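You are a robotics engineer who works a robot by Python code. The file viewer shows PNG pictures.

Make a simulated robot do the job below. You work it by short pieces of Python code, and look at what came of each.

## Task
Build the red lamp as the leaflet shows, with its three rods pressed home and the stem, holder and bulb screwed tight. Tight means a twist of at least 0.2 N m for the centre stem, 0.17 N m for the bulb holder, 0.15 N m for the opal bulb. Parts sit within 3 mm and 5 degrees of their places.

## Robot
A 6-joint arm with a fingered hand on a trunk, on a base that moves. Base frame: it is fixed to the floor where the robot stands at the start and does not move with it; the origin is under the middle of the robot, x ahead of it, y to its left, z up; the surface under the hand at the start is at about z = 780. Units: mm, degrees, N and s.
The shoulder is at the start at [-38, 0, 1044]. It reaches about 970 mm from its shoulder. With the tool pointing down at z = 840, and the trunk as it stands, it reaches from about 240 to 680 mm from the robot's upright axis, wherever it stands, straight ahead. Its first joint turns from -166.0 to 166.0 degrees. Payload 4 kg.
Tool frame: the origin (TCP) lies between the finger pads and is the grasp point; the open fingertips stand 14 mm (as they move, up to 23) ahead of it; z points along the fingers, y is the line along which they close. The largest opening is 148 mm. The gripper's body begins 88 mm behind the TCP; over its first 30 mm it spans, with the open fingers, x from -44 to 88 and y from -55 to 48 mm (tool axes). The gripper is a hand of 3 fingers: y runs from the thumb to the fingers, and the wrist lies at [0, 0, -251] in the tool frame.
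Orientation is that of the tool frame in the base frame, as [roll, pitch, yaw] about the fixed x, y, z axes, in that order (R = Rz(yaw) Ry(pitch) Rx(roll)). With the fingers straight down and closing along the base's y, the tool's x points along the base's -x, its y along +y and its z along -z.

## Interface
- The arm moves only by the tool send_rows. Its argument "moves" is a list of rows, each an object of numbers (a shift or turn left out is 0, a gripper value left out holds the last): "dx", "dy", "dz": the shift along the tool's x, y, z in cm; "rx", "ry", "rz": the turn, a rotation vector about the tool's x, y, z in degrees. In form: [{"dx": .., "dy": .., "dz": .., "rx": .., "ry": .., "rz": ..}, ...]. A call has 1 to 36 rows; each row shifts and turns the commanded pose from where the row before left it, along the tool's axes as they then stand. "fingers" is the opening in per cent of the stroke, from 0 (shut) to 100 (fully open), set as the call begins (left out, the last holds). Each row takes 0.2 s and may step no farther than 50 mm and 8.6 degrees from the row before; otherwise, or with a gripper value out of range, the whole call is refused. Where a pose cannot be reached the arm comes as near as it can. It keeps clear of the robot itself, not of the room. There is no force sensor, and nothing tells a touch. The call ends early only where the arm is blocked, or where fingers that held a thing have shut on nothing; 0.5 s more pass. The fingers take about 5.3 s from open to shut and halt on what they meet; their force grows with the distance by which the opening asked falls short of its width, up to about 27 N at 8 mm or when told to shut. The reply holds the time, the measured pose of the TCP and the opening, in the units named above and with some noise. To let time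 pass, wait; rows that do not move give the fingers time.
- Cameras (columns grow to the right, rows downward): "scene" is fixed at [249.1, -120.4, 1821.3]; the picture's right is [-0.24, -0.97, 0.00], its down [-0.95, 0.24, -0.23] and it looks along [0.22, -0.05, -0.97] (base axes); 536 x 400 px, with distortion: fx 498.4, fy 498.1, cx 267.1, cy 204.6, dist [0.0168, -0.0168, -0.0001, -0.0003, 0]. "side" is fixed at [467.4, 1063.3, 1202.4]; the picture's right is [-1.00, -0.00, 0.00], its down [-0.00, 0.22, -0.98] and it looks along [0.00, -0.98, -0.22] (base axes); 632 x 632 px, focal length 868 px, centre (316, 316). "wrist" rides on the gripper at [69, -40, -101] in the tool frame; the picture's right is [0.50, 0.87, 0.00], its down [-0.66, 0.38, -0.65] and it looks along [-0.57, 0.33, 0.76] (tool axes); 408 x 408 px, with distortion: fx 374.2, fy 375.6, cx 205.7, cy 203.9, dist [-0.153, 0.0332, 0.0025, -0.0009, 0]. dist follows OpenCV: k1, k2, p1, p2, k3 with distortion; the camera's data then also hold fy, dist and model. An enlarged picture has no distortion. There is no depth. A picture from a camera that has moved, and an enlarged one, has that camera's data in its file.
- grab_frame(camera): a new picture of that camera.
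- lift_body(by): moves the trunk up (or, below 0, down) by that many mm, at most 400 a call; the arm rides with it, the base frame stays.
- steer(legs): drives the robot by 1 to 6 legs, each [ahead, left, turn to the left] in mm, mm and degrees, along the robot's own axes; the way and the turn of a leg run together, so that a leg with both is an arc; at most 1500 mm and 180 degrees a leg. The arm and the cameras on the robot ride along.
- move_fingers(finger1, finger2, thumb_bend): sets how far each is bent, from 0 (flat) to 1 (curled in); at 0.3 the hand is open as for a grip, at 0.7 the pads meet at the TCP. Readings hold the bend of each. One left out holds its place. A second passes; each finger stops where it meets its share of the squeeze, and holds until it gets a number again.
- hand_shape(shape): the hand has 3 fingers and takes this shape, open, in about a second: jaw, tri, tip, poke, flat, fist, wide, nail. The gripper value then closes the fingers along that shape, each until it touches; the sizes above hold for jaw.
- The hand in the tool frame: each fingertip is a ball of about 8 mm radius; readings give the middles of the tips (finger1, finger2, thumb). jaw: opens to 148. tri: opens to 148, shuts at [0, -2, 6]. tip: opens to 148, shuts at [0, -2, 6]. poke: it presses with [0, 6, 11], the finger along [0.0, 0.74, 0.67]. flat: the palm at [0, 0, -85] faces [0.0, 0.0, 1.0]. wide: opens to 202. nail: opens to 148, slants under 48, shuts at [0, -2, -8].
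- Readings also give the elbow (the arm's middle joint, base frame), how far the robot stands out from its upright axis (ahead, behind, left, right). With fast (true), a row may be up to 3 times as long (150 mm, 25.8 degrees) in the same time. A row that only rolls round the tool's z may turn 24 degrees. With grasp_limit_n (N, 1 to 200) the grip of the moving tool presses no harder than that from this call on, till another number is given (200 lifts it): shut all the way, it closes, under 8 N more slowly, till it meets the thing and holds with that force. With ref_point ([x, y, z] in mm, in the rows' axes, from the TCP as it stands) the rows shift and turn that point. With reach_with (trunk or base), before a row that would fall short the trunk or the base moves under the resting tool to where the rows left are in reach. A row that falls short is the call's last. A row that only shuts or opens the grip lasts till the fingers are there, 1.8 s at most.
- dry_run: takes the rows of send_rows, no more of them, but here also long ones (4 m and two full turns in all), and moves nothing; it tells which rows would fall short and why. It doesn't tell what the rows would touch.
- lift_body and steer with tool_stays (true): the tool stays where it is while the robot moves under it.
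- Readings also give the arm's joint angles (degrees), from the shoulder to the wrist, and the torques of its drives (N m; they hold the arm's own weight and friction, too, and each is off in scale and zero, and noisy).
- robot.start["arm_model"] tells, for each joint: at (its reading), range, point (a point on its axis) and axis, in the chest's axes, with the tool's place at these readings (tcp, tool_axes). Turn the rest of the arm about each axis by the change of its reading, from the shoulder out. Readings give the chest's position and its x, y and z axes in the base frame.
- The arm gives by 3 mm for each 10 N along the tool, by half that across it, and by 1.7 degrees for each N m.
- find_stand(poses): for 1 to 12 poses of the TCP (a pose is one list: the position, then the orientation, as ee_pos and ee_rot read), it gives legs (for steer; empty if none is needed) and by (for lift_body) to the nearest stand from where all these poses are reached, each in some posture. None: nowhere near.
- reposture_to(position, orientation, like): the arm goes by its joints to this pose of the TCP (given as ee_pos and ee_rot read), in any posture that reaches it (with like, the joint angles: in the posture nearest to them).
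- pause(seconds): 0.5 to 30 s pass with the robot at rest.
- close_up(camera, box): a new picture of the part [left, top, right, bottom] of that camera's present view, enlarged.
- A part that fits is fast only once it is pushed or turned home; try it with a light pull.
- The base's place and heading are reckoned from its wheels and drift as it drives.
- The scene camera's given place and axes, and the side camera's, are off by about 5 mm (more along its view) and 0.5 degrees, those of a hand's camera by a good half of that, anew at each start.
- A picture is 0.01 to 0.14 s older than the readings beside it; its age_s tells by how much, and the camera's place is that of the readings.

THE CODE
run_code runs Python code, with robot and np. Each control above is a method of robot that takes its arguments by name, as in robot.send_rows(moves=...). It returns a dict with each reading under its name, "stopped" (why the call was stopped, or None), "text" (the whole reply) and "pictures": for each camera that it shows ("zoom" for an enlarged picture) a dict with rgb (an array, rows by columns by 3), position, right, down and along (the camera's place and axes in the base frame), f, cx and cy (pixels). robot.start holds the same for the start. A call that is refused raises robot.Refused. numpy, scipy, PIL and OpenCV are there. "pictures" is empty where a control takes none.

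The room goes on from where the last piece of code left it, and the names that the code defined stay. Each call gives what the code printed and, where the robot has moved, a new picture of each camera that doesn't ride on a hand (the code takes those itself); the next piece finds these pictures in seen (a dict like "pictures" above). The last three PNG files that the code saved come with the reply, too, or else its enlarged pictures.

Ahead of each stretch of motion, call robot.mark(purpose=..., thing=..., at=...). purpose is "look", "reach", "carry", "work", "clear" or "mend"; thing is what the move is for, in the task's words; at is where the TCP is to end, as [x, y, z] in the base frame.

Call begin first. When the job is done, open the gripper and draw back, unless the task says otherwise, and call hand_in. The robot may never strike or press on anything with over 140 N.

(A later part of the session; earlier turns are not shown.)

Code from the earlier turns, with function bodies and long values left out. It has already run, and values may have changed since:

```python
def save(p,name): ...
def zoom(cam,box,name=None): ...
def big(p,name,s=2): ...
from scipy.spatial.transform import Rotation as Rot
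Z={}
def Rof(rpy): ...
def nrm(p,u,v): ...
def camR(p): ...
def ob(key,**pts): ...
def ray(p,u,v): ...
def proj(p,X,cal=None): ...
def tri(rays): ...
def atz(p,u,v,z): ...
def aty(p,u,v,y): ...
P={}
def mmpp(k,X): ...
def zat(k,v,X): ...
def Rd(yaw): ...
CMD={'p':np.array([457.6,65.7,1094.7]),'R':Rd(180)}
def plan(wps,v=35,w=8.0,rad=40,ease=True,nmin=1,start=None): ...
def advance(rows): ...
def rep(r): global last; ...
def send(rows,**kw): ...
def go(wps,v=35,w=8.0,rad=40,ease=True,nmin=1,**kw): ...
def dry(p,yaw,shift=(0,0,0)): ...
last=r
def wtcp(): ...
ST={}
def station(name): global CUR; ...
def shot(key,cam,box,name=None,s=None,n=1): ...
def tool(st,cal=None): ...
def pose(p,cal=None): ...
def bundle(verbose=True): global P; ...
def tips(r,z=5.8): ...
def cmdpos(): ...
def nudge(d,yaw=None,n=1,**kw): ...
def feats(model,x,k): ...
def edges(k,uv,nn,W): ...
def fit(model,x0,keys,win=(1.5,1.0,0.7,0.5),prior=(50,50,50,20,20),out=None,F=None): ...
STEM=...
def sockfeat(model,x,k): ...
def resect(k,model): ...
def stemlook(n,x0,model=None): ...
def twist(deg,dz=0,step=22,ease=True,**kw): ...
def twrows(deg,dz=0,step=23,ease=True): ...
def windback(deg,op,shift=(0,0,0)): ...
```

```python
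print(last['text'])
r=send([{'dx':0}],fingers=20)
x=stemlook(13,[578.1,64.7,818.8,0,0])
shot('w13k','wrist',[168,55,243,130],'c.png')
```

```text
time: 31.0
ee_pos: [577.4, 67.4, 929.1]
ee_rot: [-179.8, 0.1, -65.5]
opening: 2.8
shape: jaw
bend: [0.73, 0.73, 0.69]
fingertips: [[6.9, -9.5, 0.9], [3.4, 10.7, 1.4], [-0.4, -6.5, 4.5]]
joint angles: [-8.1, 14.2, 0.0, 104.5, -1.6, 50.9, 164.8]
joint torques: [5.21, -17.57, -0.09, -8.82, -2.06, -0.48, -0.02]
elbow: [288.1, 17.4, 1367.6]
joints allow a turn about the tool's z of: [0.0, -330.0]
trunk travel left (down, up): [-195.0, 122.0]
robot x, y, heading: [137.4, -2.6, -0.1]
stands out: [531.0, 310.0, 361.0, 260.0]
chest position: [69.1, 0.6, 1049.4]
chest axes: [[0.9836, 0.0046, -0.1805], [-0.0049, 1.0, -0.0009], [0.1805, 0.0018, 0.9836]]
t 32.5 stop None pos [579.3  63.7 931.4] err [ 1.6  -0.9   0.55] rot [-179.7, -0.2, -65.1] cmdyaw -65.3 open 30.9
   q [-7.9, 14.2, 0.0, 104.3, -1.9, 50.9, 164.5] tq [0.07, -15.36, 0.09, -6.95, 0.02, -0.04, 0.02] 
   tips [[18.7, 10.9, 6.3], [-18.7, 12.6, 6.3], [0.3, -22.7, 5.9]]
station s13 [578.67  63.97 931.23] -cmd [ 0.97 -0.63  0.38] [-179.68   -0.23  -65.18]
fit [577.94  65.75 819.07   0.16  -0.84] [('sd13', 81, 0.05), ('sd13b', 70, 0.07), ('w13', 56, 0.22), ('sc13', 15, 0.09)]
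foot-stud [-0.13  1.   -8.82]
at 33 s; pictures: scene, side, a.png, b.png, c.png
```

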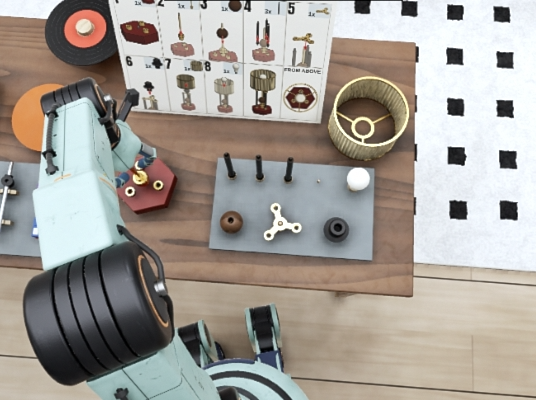

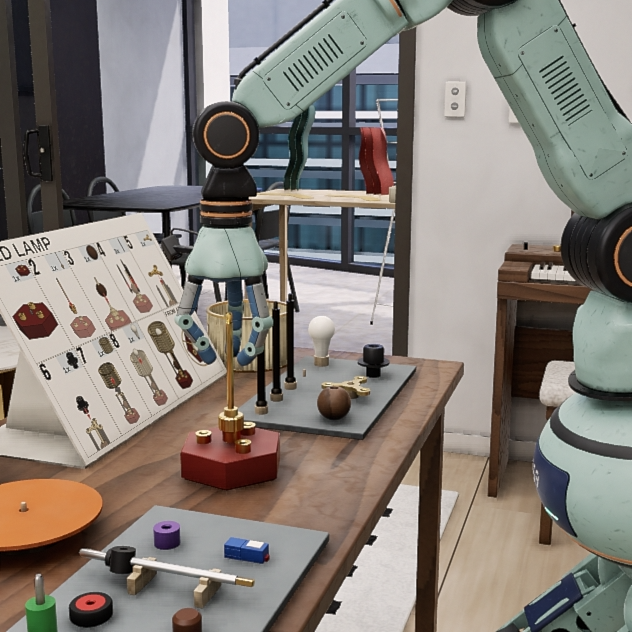

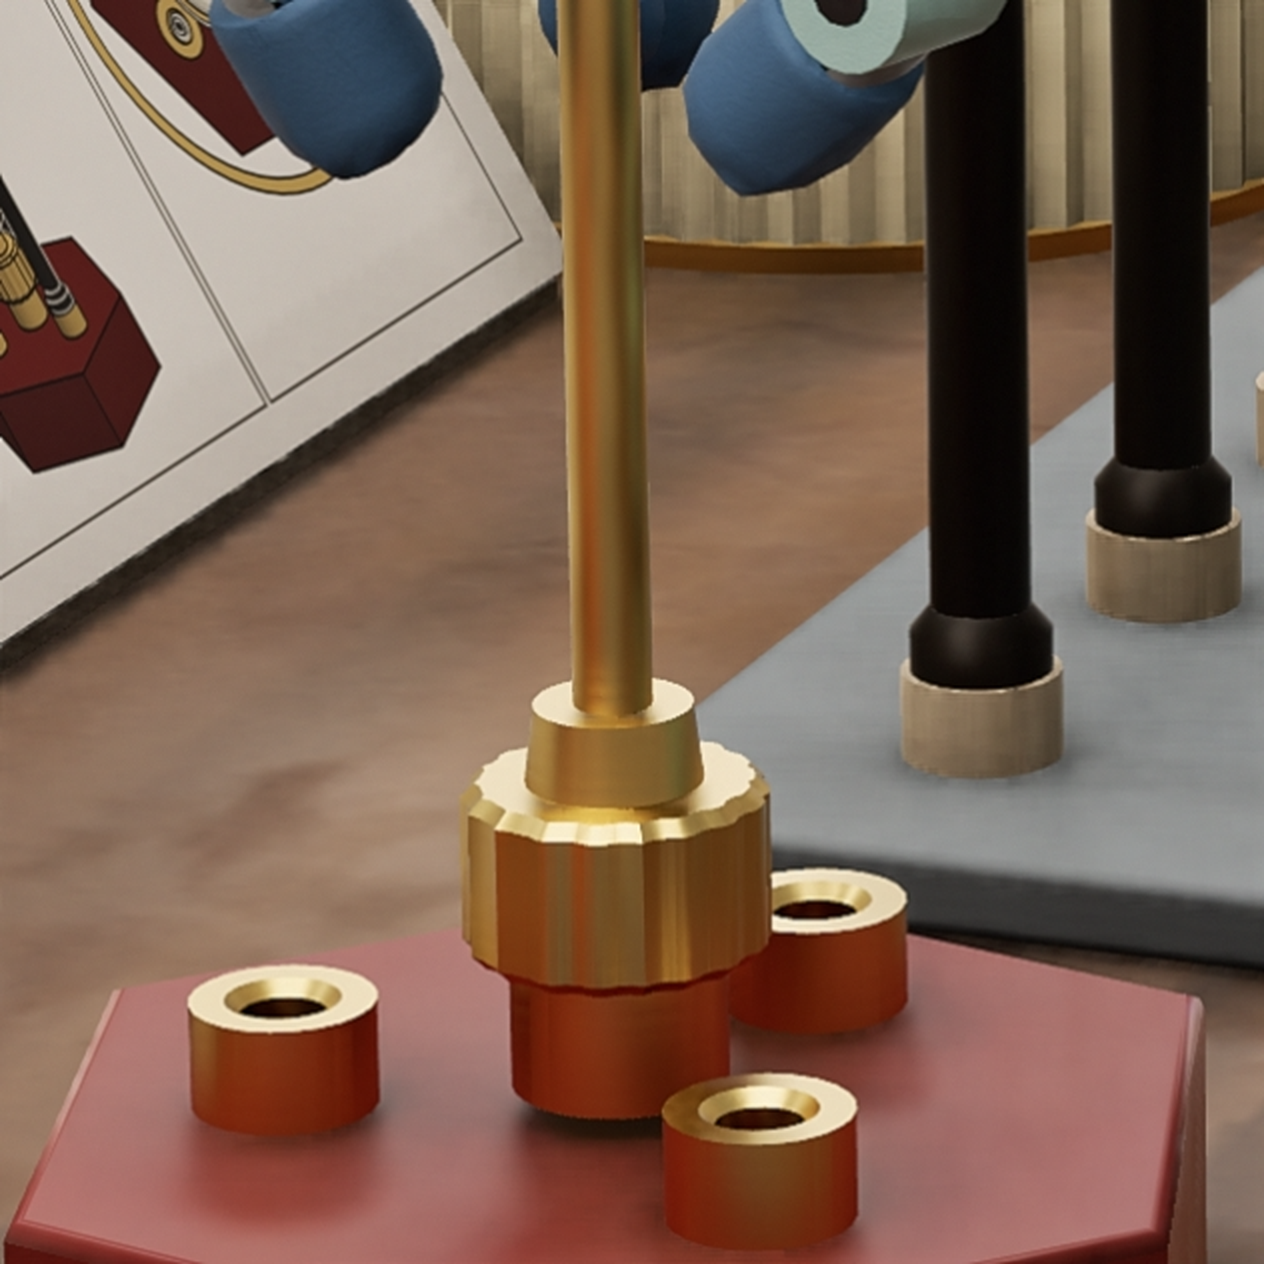

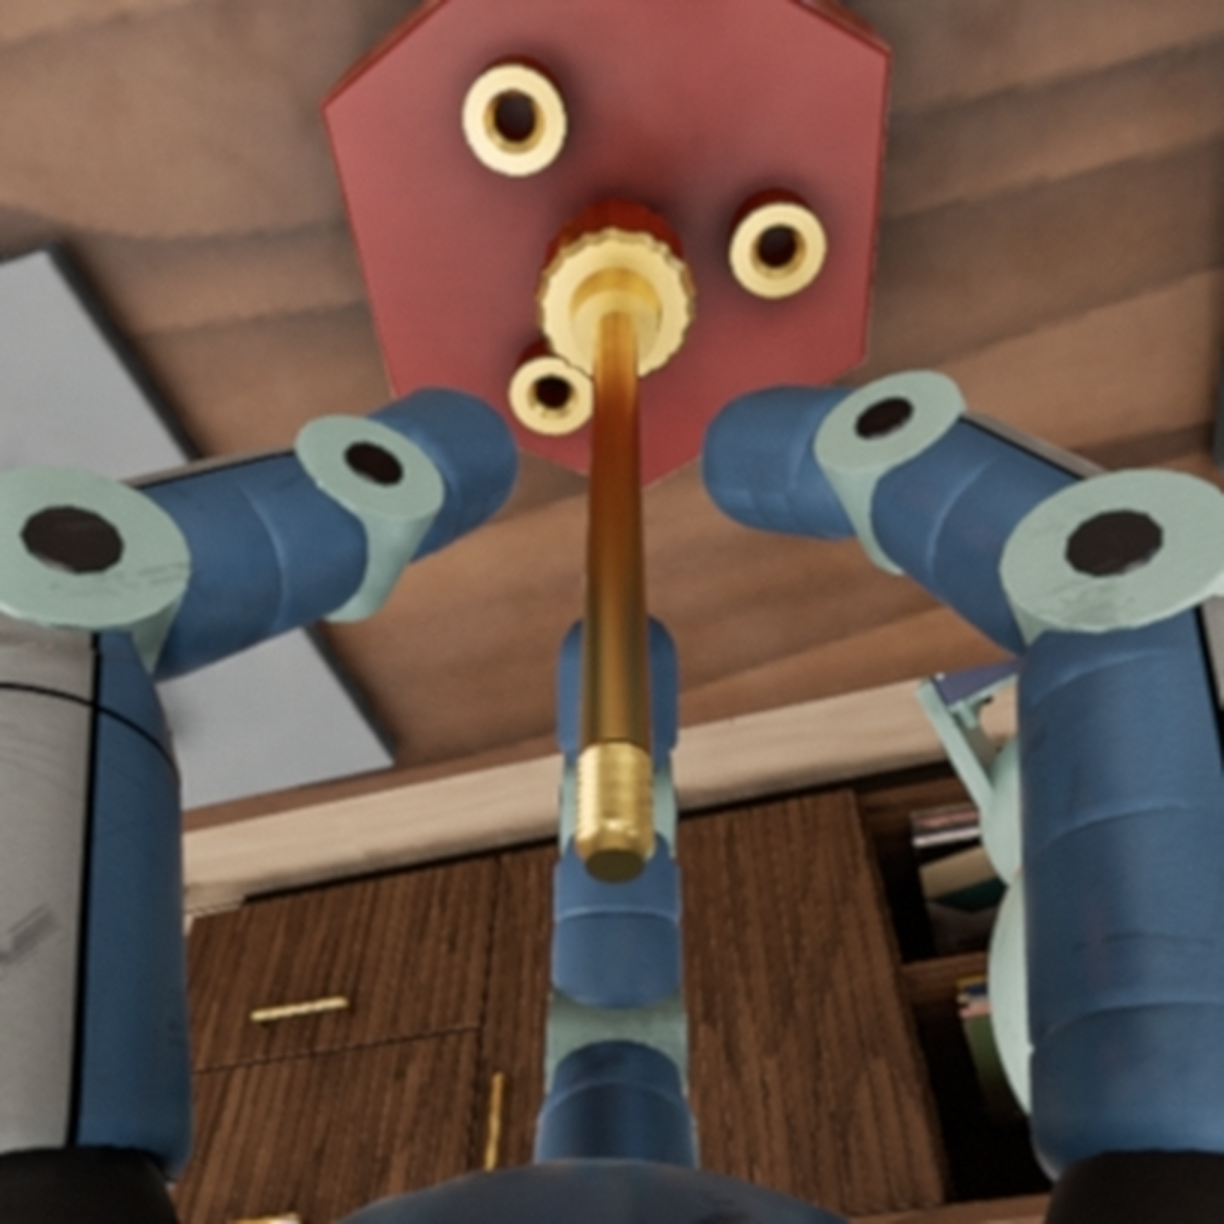

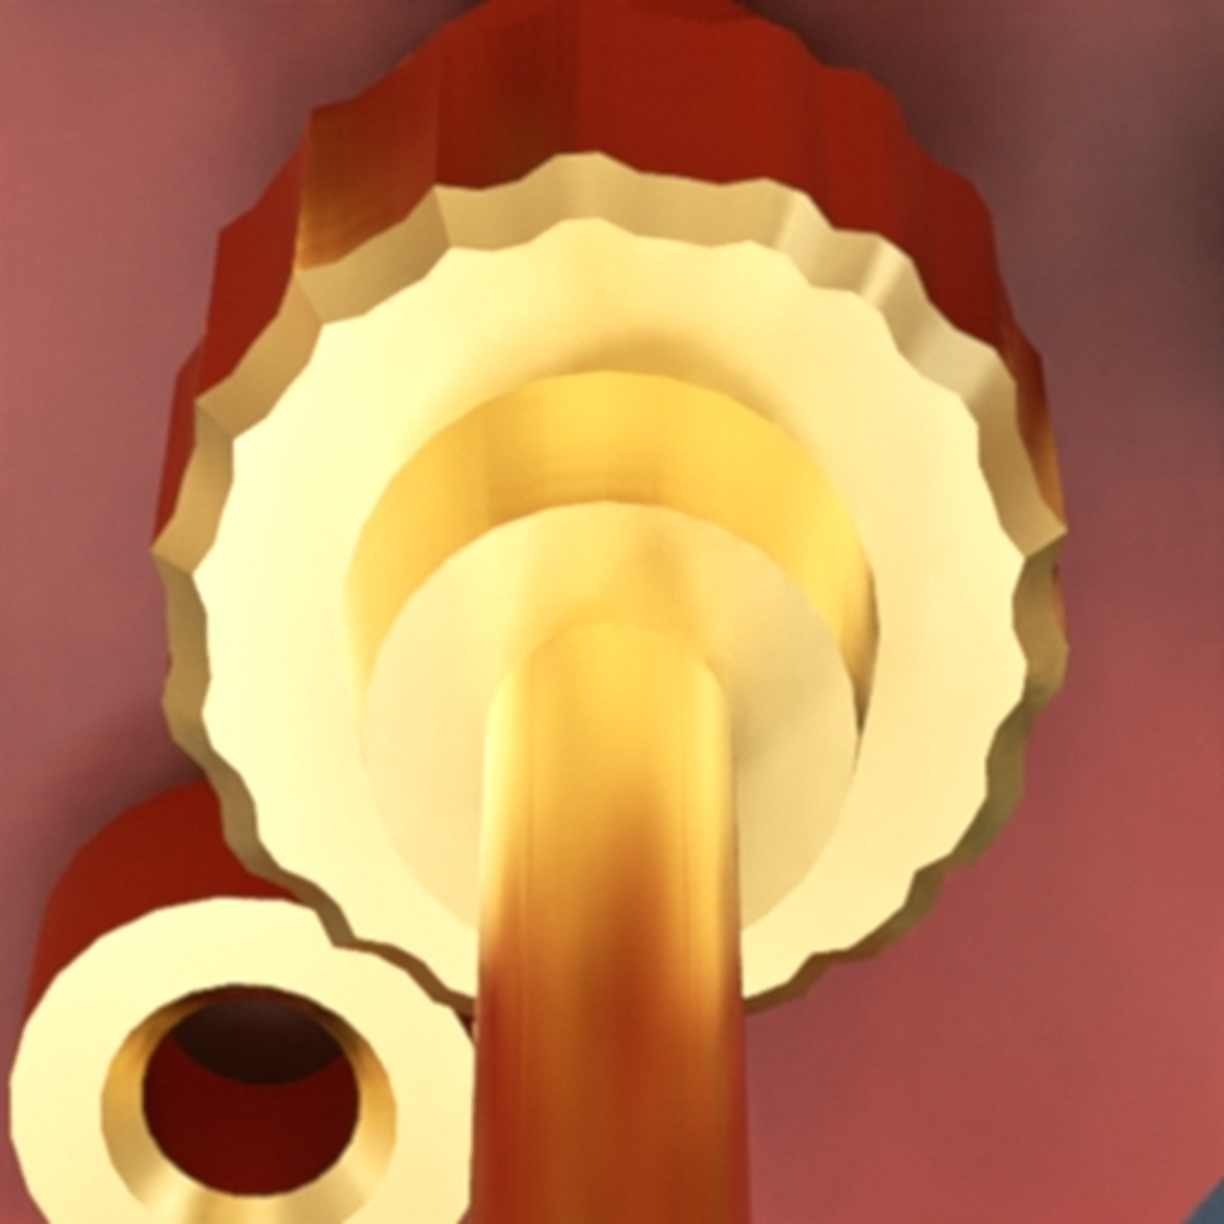

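```python
ob('w11',sA=(465,184),sB=(760,153))
bundle(False); print({n:P[n] for n in ('stud','sA','sB','sC')})
for s in ('s8','s9','s10','s11'): print(s,tool(s)[0],ST[s]['cmd'])
print(cmdpos(),CMD['p'])
def basefeat(model,x,k):
    A=[];B=[]
    for i in model[Z[k]['cam'][:2]]:
        a=np.radians(x[2]+[0,-120,120][i]); c=np.array([x[0]+34*np.cos(a),x[1]+34*np.sin(a),P['sA'][2]])
        for t in np.radians(np.arange(0,360,10)):
            A.append(c+9.55*np.array([np.cos(t),np.sin(t),0]));B.append(c+9.55*np.array([np.cos(t+.01),np.sin(t+.01),0]))
    return np.array(A),np.array(B)
ALL=dict(si=[0,1,2],sc=[0,1,2],wr=[0,1,2])
b0=fit(ALL,[578,64.8,0],['sd_base','sc_base1'],prior=(9,9,9),F=basefeat)
b1=fit(dict(si=[0,1,2],sc=[1,2]),b0,['sd13','sc13'],prior=(9,9,9),F=basefeat)
def socks(b): return [np.array([b[0]+34*np.cos(np.radians(b[2]+a)),b[1]+34*np.sin(np.radians(b[2]+a)),P['sA'][2]]) for a in (0,-120,120)]
resect('w13',[(c,9.55) for c in socks(b1)])
def cmdpose():
    out=[]
    for base in ([0,0,0],[-150,0,0],[0,-250,0],[0,0,200]):
        acc=[]
        for e in np.arange(-0.4,0.5,0.2):
            d=CMD['R'].T@(np.array(base)+e)/10
            r=robot.dry_run(moves=[dict(dx=float(d[0]),dy=float(d[1]),dz=float(d[2]))])
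            acc.append(np.mean(r['fingertips at the last pose, as now bent (base frame)'],0)-e-base)
        out.append(np.mean(acc,0)-CMD['R']@np.mean(last['fingertips'],0)-CMD['p'])
    return np.array(out)
print(cmdpose())
```

```text
res w9 sB [-0.69  3.19]
  tp w1_all [8.79 2.26]
  tp w1_all [-3.02  4.85]
  tp w1_all [ 3.31 -8.88]
  tp sd_hand2 [-3.28 -1.88]
  tp sd_hand3 [-4.89 -0.59]
cost 44.09802574588976
  scene [ 4.32  0.28  0.17 -0.35 -0.35 -0.16]
  side [-0.26  1.18  0.98 -0.18 -0.16 -0.17]
  wrist [-0.42  1.57 -4.07 -0.15  0.4  -0.03]
  s0 [-1.49  0.3  -0.1   0.01  0.05 -0.01]
  s1 [-0.09 -0.01  0.    0.   -0.01 -0.  ]
  s10 [ 0.58  0.22 -0.01  0.01 -0.02  0.02]
  s11 [ 0.02 -0.43 -0.12 -0.02  0.   -0.01]
  s2 [-0.31  0.69  0.05  0.02 -0.02 -0.02]
  s3 [ 0.19 -0.18 -0.09  0.03 -0.02  0.01]
  s6 [-0.17  0.13  0.05  0.01  0.01 -0.  ]
  s8 [ 0.36  0.05  0.04  0.   -0.01  0.  ]
  s9 [-0.28 -0.41  0.12 -0.02  0.01  0.03]
{'stud': array([577.89,  65.2 , 827.5 ]), 'sA': array([611.92,  65.27, 826.44]), 'sB': array([560.84,  35.67, 826.48]), 'sC': array([560.83,  94.68, 826.45])}
s8 [577.59  65.07 933.22] [578.2   64.6  934.75]
s9 [578.78  64.93 932.87] [578.2   64.6  932.15]
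s10 [577.29  64.39 932.09] [578.2   64.6  931.55]
s11 [578.86  65.16 932.6 ] [577.7   64.6  931.85]
[[578.18  64.14 930.7 ]
 [578.57  64.98 930.7 ]
 [578.35  64.78 930.3 ]] [577.7   64.6  930.85]
fit [577.92  65.32   0.07] [('sd_base', 108, 0.07), ('sc_base1', 108, 0.07)]
fit [577.78  65.45  -0.39] [('sd13', 96, 0.05), ('sc13', 72, 0.02)]
fit [-0.49 -0.51  0.73] [('w13', 108, 0.18)]
tcp [579.15  64.48 930.5 ] cmd [577.7   64.6  930.85]
[[ 0.63  0.   -0.29]
 [ 0.7   0.14 -0.49]
 [ 0.57  0.   -0.29]
 [ 0.43  0.   -0.29]]
at 33 s; pictures: scene, side
```

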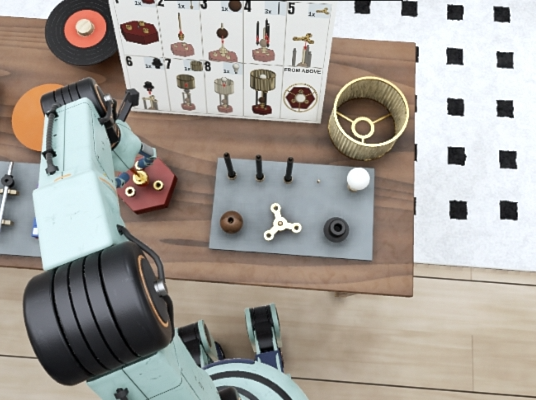

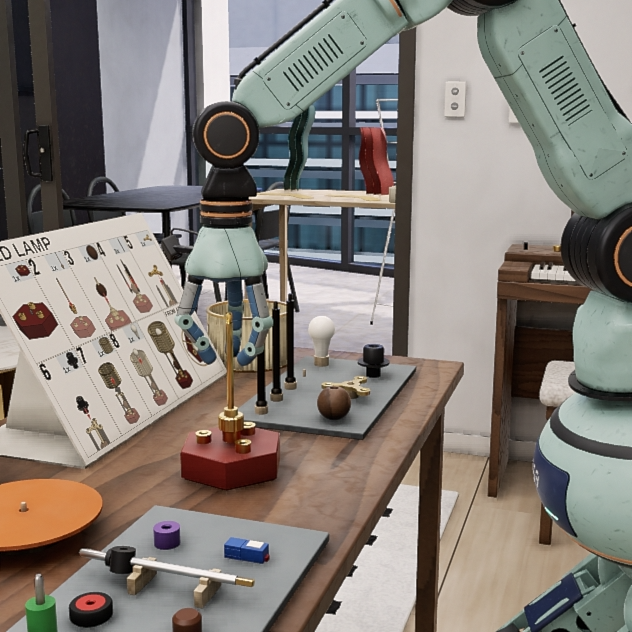

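```python
for s in ST: print(s,np.degrees(ST[s]['R'][:2,2]))
CMD['p']=CMD['p']+[0.6,0,-0.35]
r=windback(330,20,(-0.9,0.5,0.5))
station('s14');shot('w14','wrist',[0,0,408,408]); resect('w14',[(c,9.55) for c in socks(b1)[:2]])
r=send([{'dx':0}],fingers=0,grasp_limit_n=10)
station('s15');shot('w15','wrist',[0,0,408,408],'a.png'); resect('w15',[(c,9.55) for c in socks(b1)[:2]])
shot('w15k','wrist',[168,55,243,130])
```

```text
s0 [0. 0.]
s1 [-0.03 -0.  ]
s2 [-0.09  0.03]
s3 [-0.07 -0.01]
s4 [-0.05  0.03]
s5 [-0.07  0.06]
s6 [-0.01 -0.06]
s7 [-0.02 -0.09]
s8 [-0.07 -0.1 ]
s9 [0.12 0.22]
s10 [-0.12  0.17]
s11 [0.13 0.07]
s12 [0.12 0.12]
s13 [ 0.38 -0.07]
t 36.4 stop None pos [577.1  64.1 932.7] err [-0.3 -1.   1.7] rot [179.9, 0.0, -95.0] cmdyaw -95.3 open 30.9
   q [-7.9, 14.1, 0.0, 104.3, -1.6, 51.4, -165.9] tq [0.07, -15.28, -0.08, -6.58, -0.04, -0.11, 0.08] 
   tips [[18.7, 10.9, 6.3], [-19.8, 11.0, 5.6], [0.3, -22.7, 5.9]]
station s14 [577.    63.78 932.38] -cmd [-0.4  -1.32  1.37] [179.89   0.03 -95.01]
fit [-1.   -0.95  0.55] [('w14', 72, 0.22)]
tcp [578.    64.72 931.82] cmd [577.4  65.1 931. ]
t 38.2 stop None pos [575.9  64.5 930.8] err [-1.5 -0.6 -0.2] rot [179.9, 0.2, -95.2] cmdyaw -95.3 open 6.0
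   q [-7.9, 14.1, 0.0, 104.4, -1.6, 51.3, -165.7] tq [-0.29, -16.62, -0.33, -7.67, -0.01, -0.28, 0.08] 
   tips [[6.8, 4.7, 6.7], [-8.4, 4.9, 5.7], [0.9, -10.0, 5.2]]
station s15 [576.59  64.58 931.55] -cmd [-0.81 -0.52  0.54] [179.84   0.07 -95.26]
fit [-0.28  0.16  0.49] [('w15', 72, 0.18)]
tcp [576.87  64.41 931.06] cmd [577.4  65.1 931. ]
at 38 s; pictures: scene, side, a.png
```

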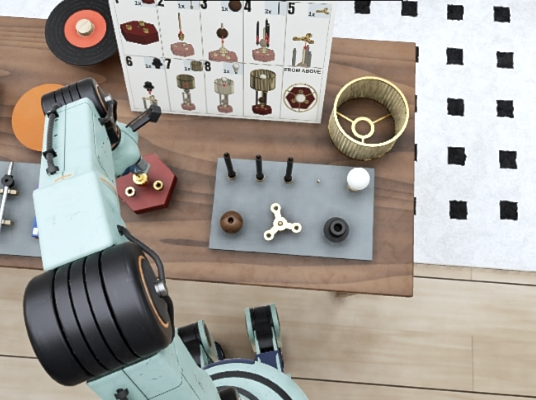

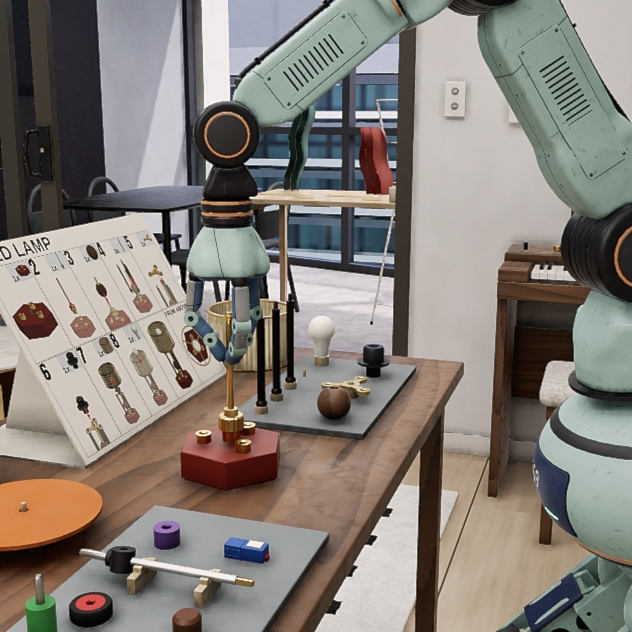

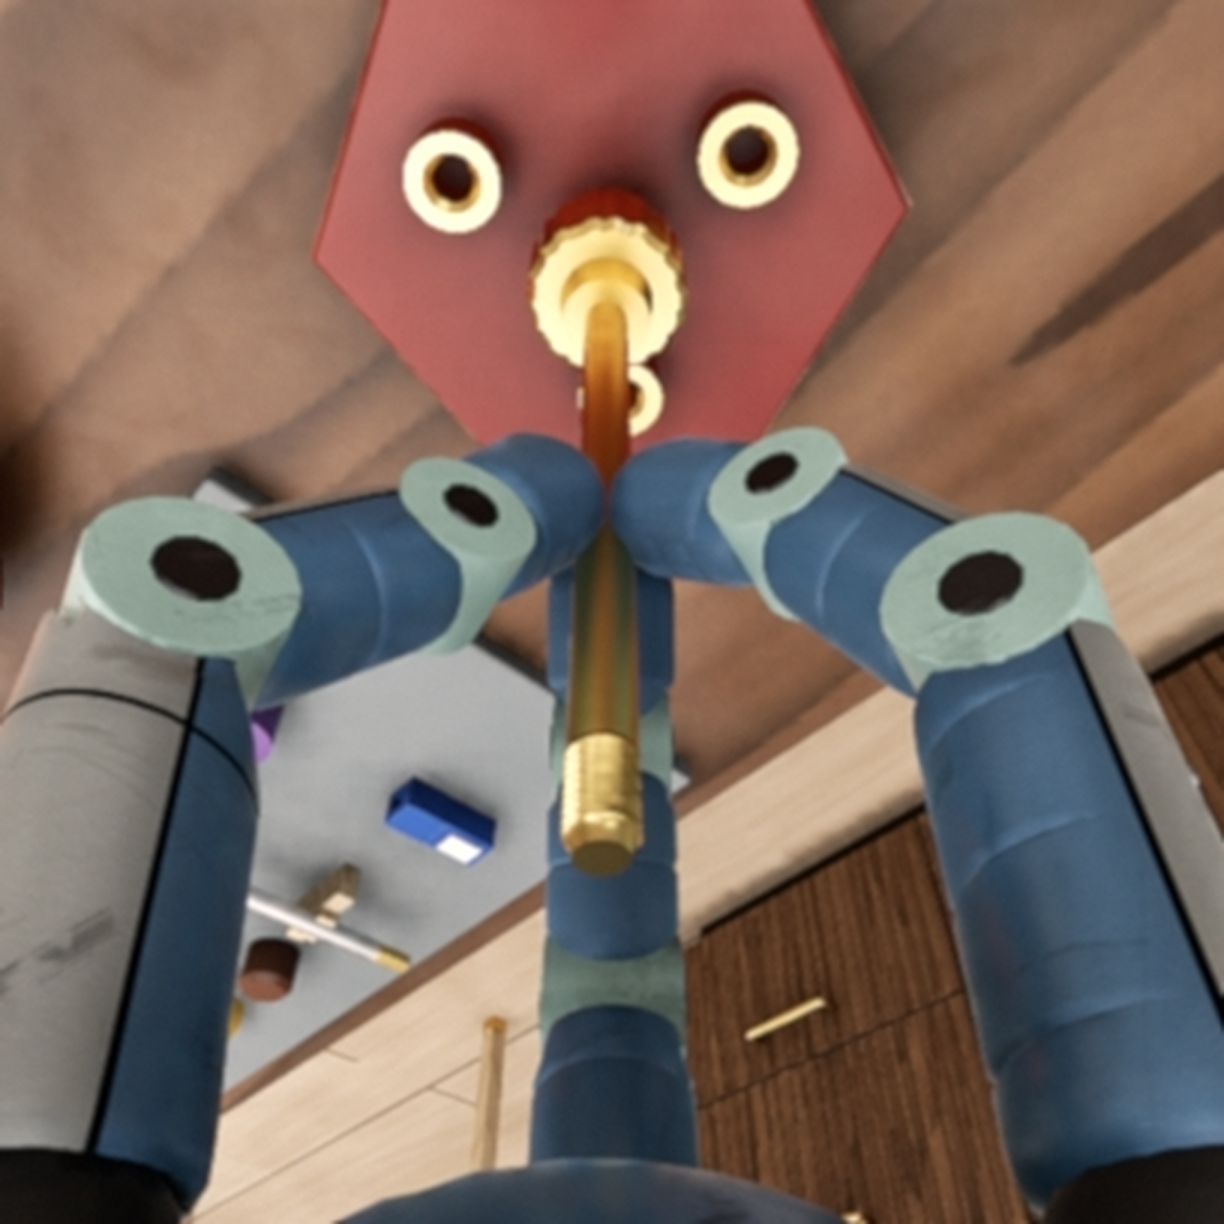

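```python
def axrows(c,deg,dz=0,step=23,ease=True,start=None):
    st=start or CMD; p,R=st['p'].copy(),st['R'].copy(); rows=[]; c=np.array([c[0],c[1],0.])
    for t in twrows(deg,dz,step,ease):
        Q=Rot.from_euler('z',-t['rz'],degrees=True).as_matrix(); q=c+Q@(p-c)-[0,0,t['dz']*10]; S=Q@R
        d=R.T@(q-p)/10; a=np.degrees(Rot.from_matrix(R.T@S).as_rotvec())
        if abs(R[2,2])>0.9999: a[:2]=0; S=R@Rot.from_rotvec(np.radians(a)).as_matrix()
        rows.append(dict(zip(['dx','dy','dz','rx','ry','rz'],[round(float(x),5) for x in np.r_[d,a]])));p,R=q,S
    return rows
def tipang(): 
    t=np.array(last['fingertips']); return np.degrees(np.arctan2(t[:,1],t[:,0]))-[30,150,-90]
r=send(axrows(b1,110,0.3)); print(tipang())
if abs(tipang()).max()<25:
    r=send(axrows(b1,220,0.6)); print(tipang())
def stemz(n):
    station('s%s'%n)
    shot('sd%s'%n,'side',[180,350,285,455],'a.png');shot('sc%s'%n,'scene',[98,141,187,207]);shot('w%s'%n,'wrist',[0,0,408,408],'b.png');shot('w%sk'%n,'wrist',[168,55,243,130])
    global b1,zs
    b1=fit(dict(si=[0,1,2],sc=[1,2]),b1,['sd%s'%n,'sc%s'%n],prior=(9,9,9),F=basefeat)
    zs=fit(STEM,[b1[0],b1[1],zs-.5,0,0],['sd%s'%n],prior=(.3,.01,9,.5,.01))[2]
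zs=819;fit(STEM,[b1[0],b1[1],zs-.5,0,0],['sd13'],prior=(.3,.01,9,.5,.01)); zs=818.3
stemz(16); print('base top',zat('sd_base',479,P['stud']))
```

```text
t 40.0 stop None pos [577.2  66.4 931. ] err [-0.38  0.48  0.3 ] rot [-179.9, 0.0, 154.5] cmdyaw 154.7 open 6.0
   q [-8.2, 14.1, 0.0, 104.4, -2.0, 51.1, -55.0] tq [0.12, -16.19, 0.11, -8.21, -0.28, -0.18, 0.01] 
   tips [[7.9, 2.7, 5.8], [-7.0, 6.6, 4.4], [0.9, -10.0, 5.2]]
[-11.13 -13.32   5.14]
t 42.5 stop None pos [576.6  63.  930.5] err [-1.02 -1.96  0.4 ] rot [179.9, -0.1, -65.5] cmdyaw -65.3 open 6.1
   q [-7.9, 14.2, 0.0, 104.5, -2.0, 51.1, 164.7] tq [-1.27, -16.18, -0.26, -7.6, 0.37, -0.52, 0.03] 
   tips [[6.0, 5.5, 5.1], [-8.2, 3.9, 4.7], [0.5, -11.1, 4.5]]
[12.51  4.56  2.58]
fit [577.8   65.45 818.71   0.13  -0.  ] [('sd13', 78, 0.05)]
station s16 [576.07  63.5  930.71] -cmd [-1.55 -1.46  0.61] [179.83  -0.11 -65.46]
fit [577.78  65.45  -0.38] [('sd16', 96, 0.05), ('sc16', 72, 0.04)]
fit [577.82  65.45 817.9    0.15  -0.  ] [('sd16', 76, 0.04)]
base top 815.3
at 42 s; pictures: scene, side, a.png, b.png
```

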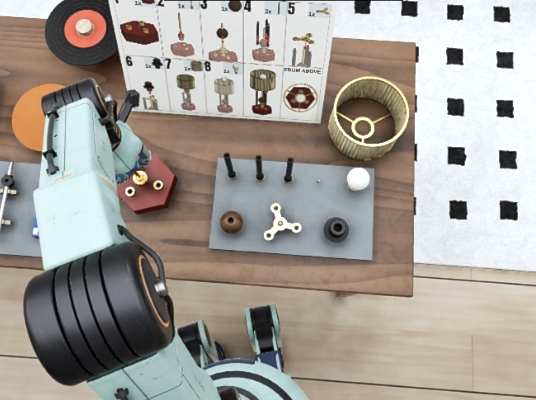

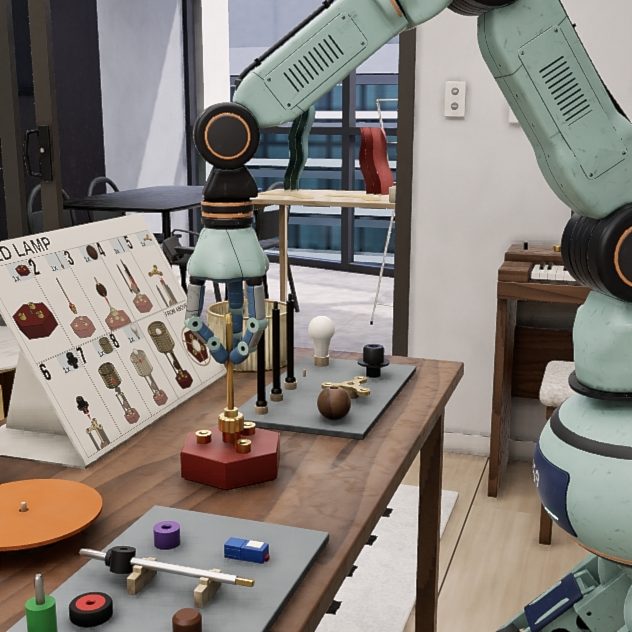

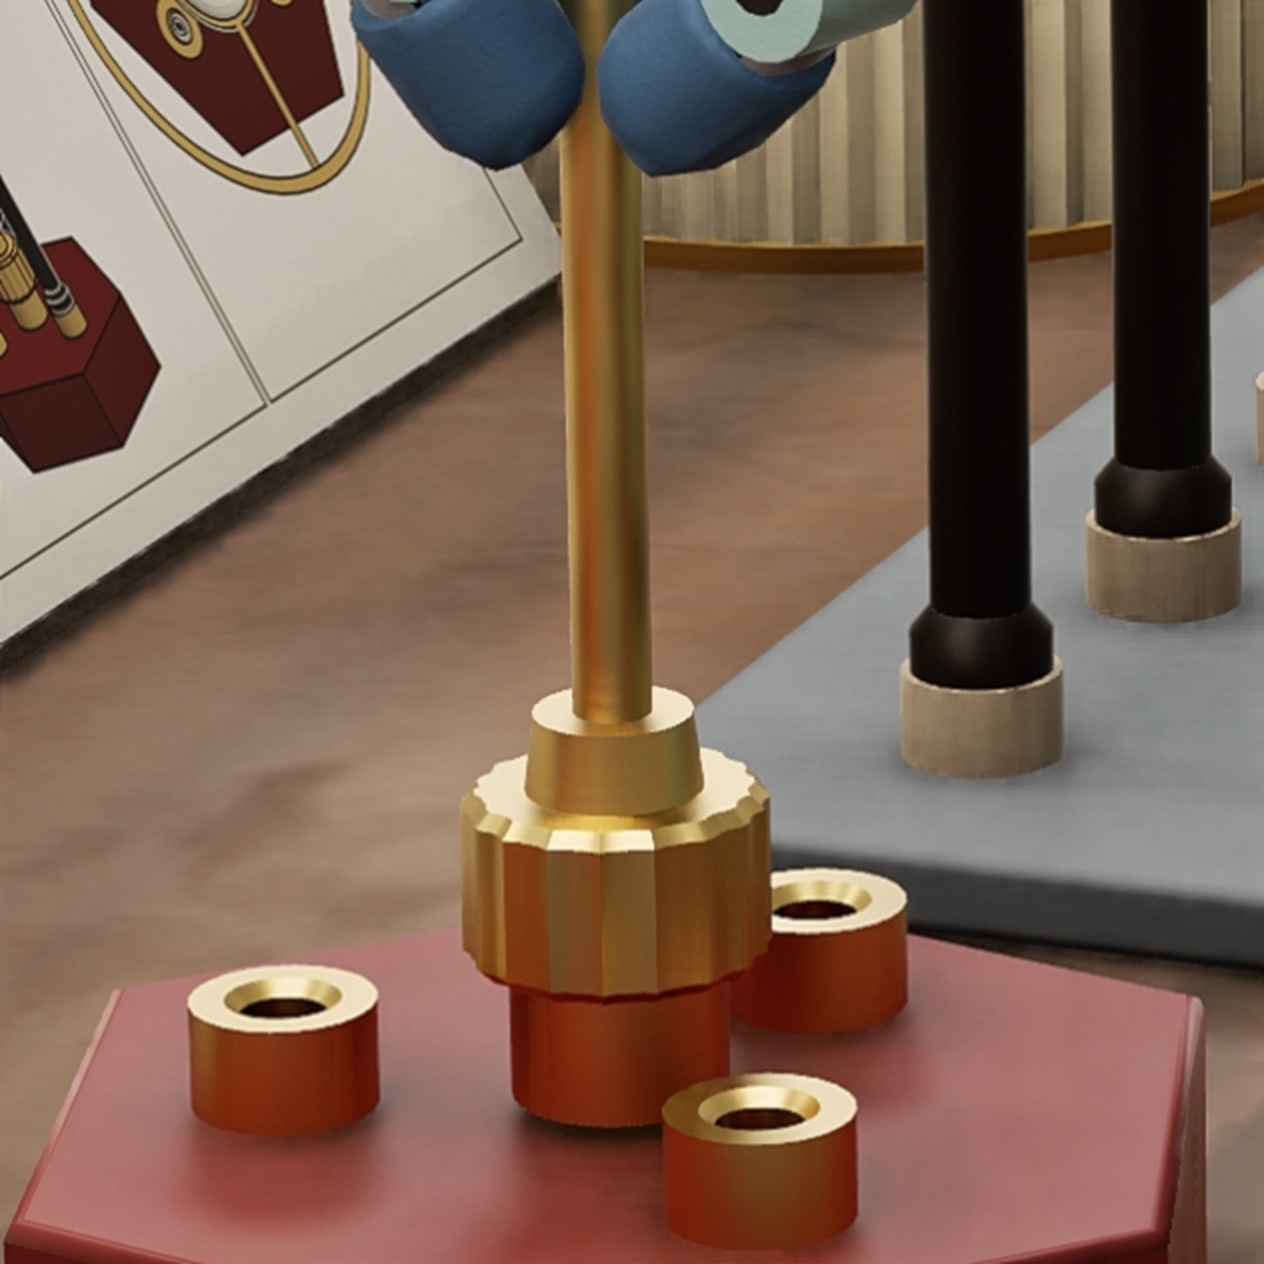

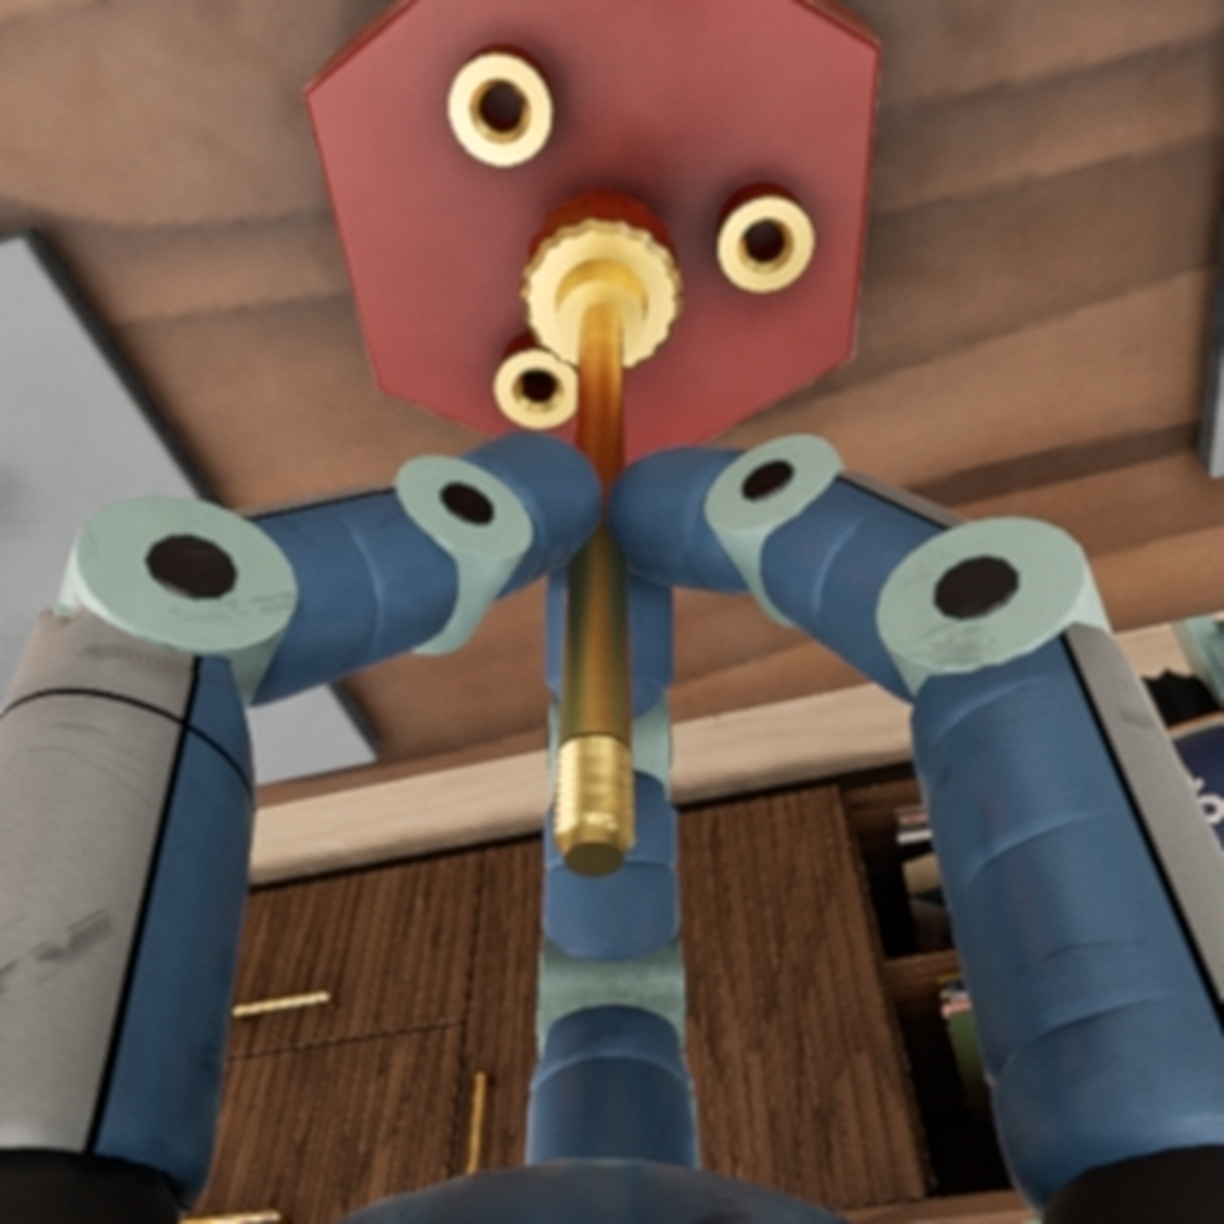

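```python
def regrip(deg,op,lim,c,dz=0):
    sh=np.r_[np.array(c[:2])-CMD['p'][:2],dz]
    windback(deg,op,sh); return send([{'dx':0}],fingers=0,grasp_limit_n=lim)
regrip(330,18,10,b1[:2]+[-.5,-.3]); print(tipang())
if abs(tipang()).max()<20:
    r=send(axrows(b1,330,0.9)); print(tipang())
    stemz(17)
```

```text
t 46.9 stop None pos [576.   64.7 930.2] err [-1.28 -0.45  0.1 ] rot [-179.9, -0.1, -95.0] cmdyaw -95.3 open 26.8
   q [-8.0, 14.0, 0.0, 104.7, -2.1, 50.9, -165.5] tq [0.44, -15.11, -0.22, -7.04, 0.03, -0.07, 0.03] 
   tips [[19.1, 9.3, 6.7], [-19.4, 11.4, 6.1], [0.0, -22.4, 5.0]]
t 48.7 stop None pos [575.8  64.8 929.8] err [-1.48 -0.35 -0.3 ] rot [180.0, -0.2, -95.3] cmdyaw -95.3 open 4.0
   q [-8.0, 14.1, 0.0, 104.8, -2.0, 50.9, -165.3] tq [0.43, -15.51, -0.19, -7.7, -0.17, -0.22, 0.04] 
   tips [[6.8, 3.3, 6.0], [-7.1, 5.3, 6.4], [0.5, -11.1, 5.9]]
[-4.11 -6.74  2.58]
t 52.3 stop None pos [576.3  62.5 930.1] err [-1.19 -2.44  0.9 ] rot [-179.9, 0.0, -65.5] cmdyaw -65.3 open 3.9
   q [-7.8, 14.2, 0.0, 104.7, -1.8, 50.8, 164.7] tq [-0.91, -15.71, 0.39, -8.59, 0.28, -1.2, 0.06] 
   tips [[2.6, 5.9, 3.7], [-7.1, 3.6, 6.7], [-1.0, -12.3, 5.4]]
[36.22  3.11 -4.65]
station s17 [575.68  63.11 929.68] -cmd [-1.81 -1.83  0.47] [-179.98    0.04  -65.52]
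fit [577.78  65.46  -0.39] [('sd17', 96, 0.05), ('sc17', 72, 0.05)]
fit [577.82  65.46 817.16   0.2   -0.  ] [('sd17', 77, 0.05)]
at 52 s; pictures: scene, side, a.png, b.png
```

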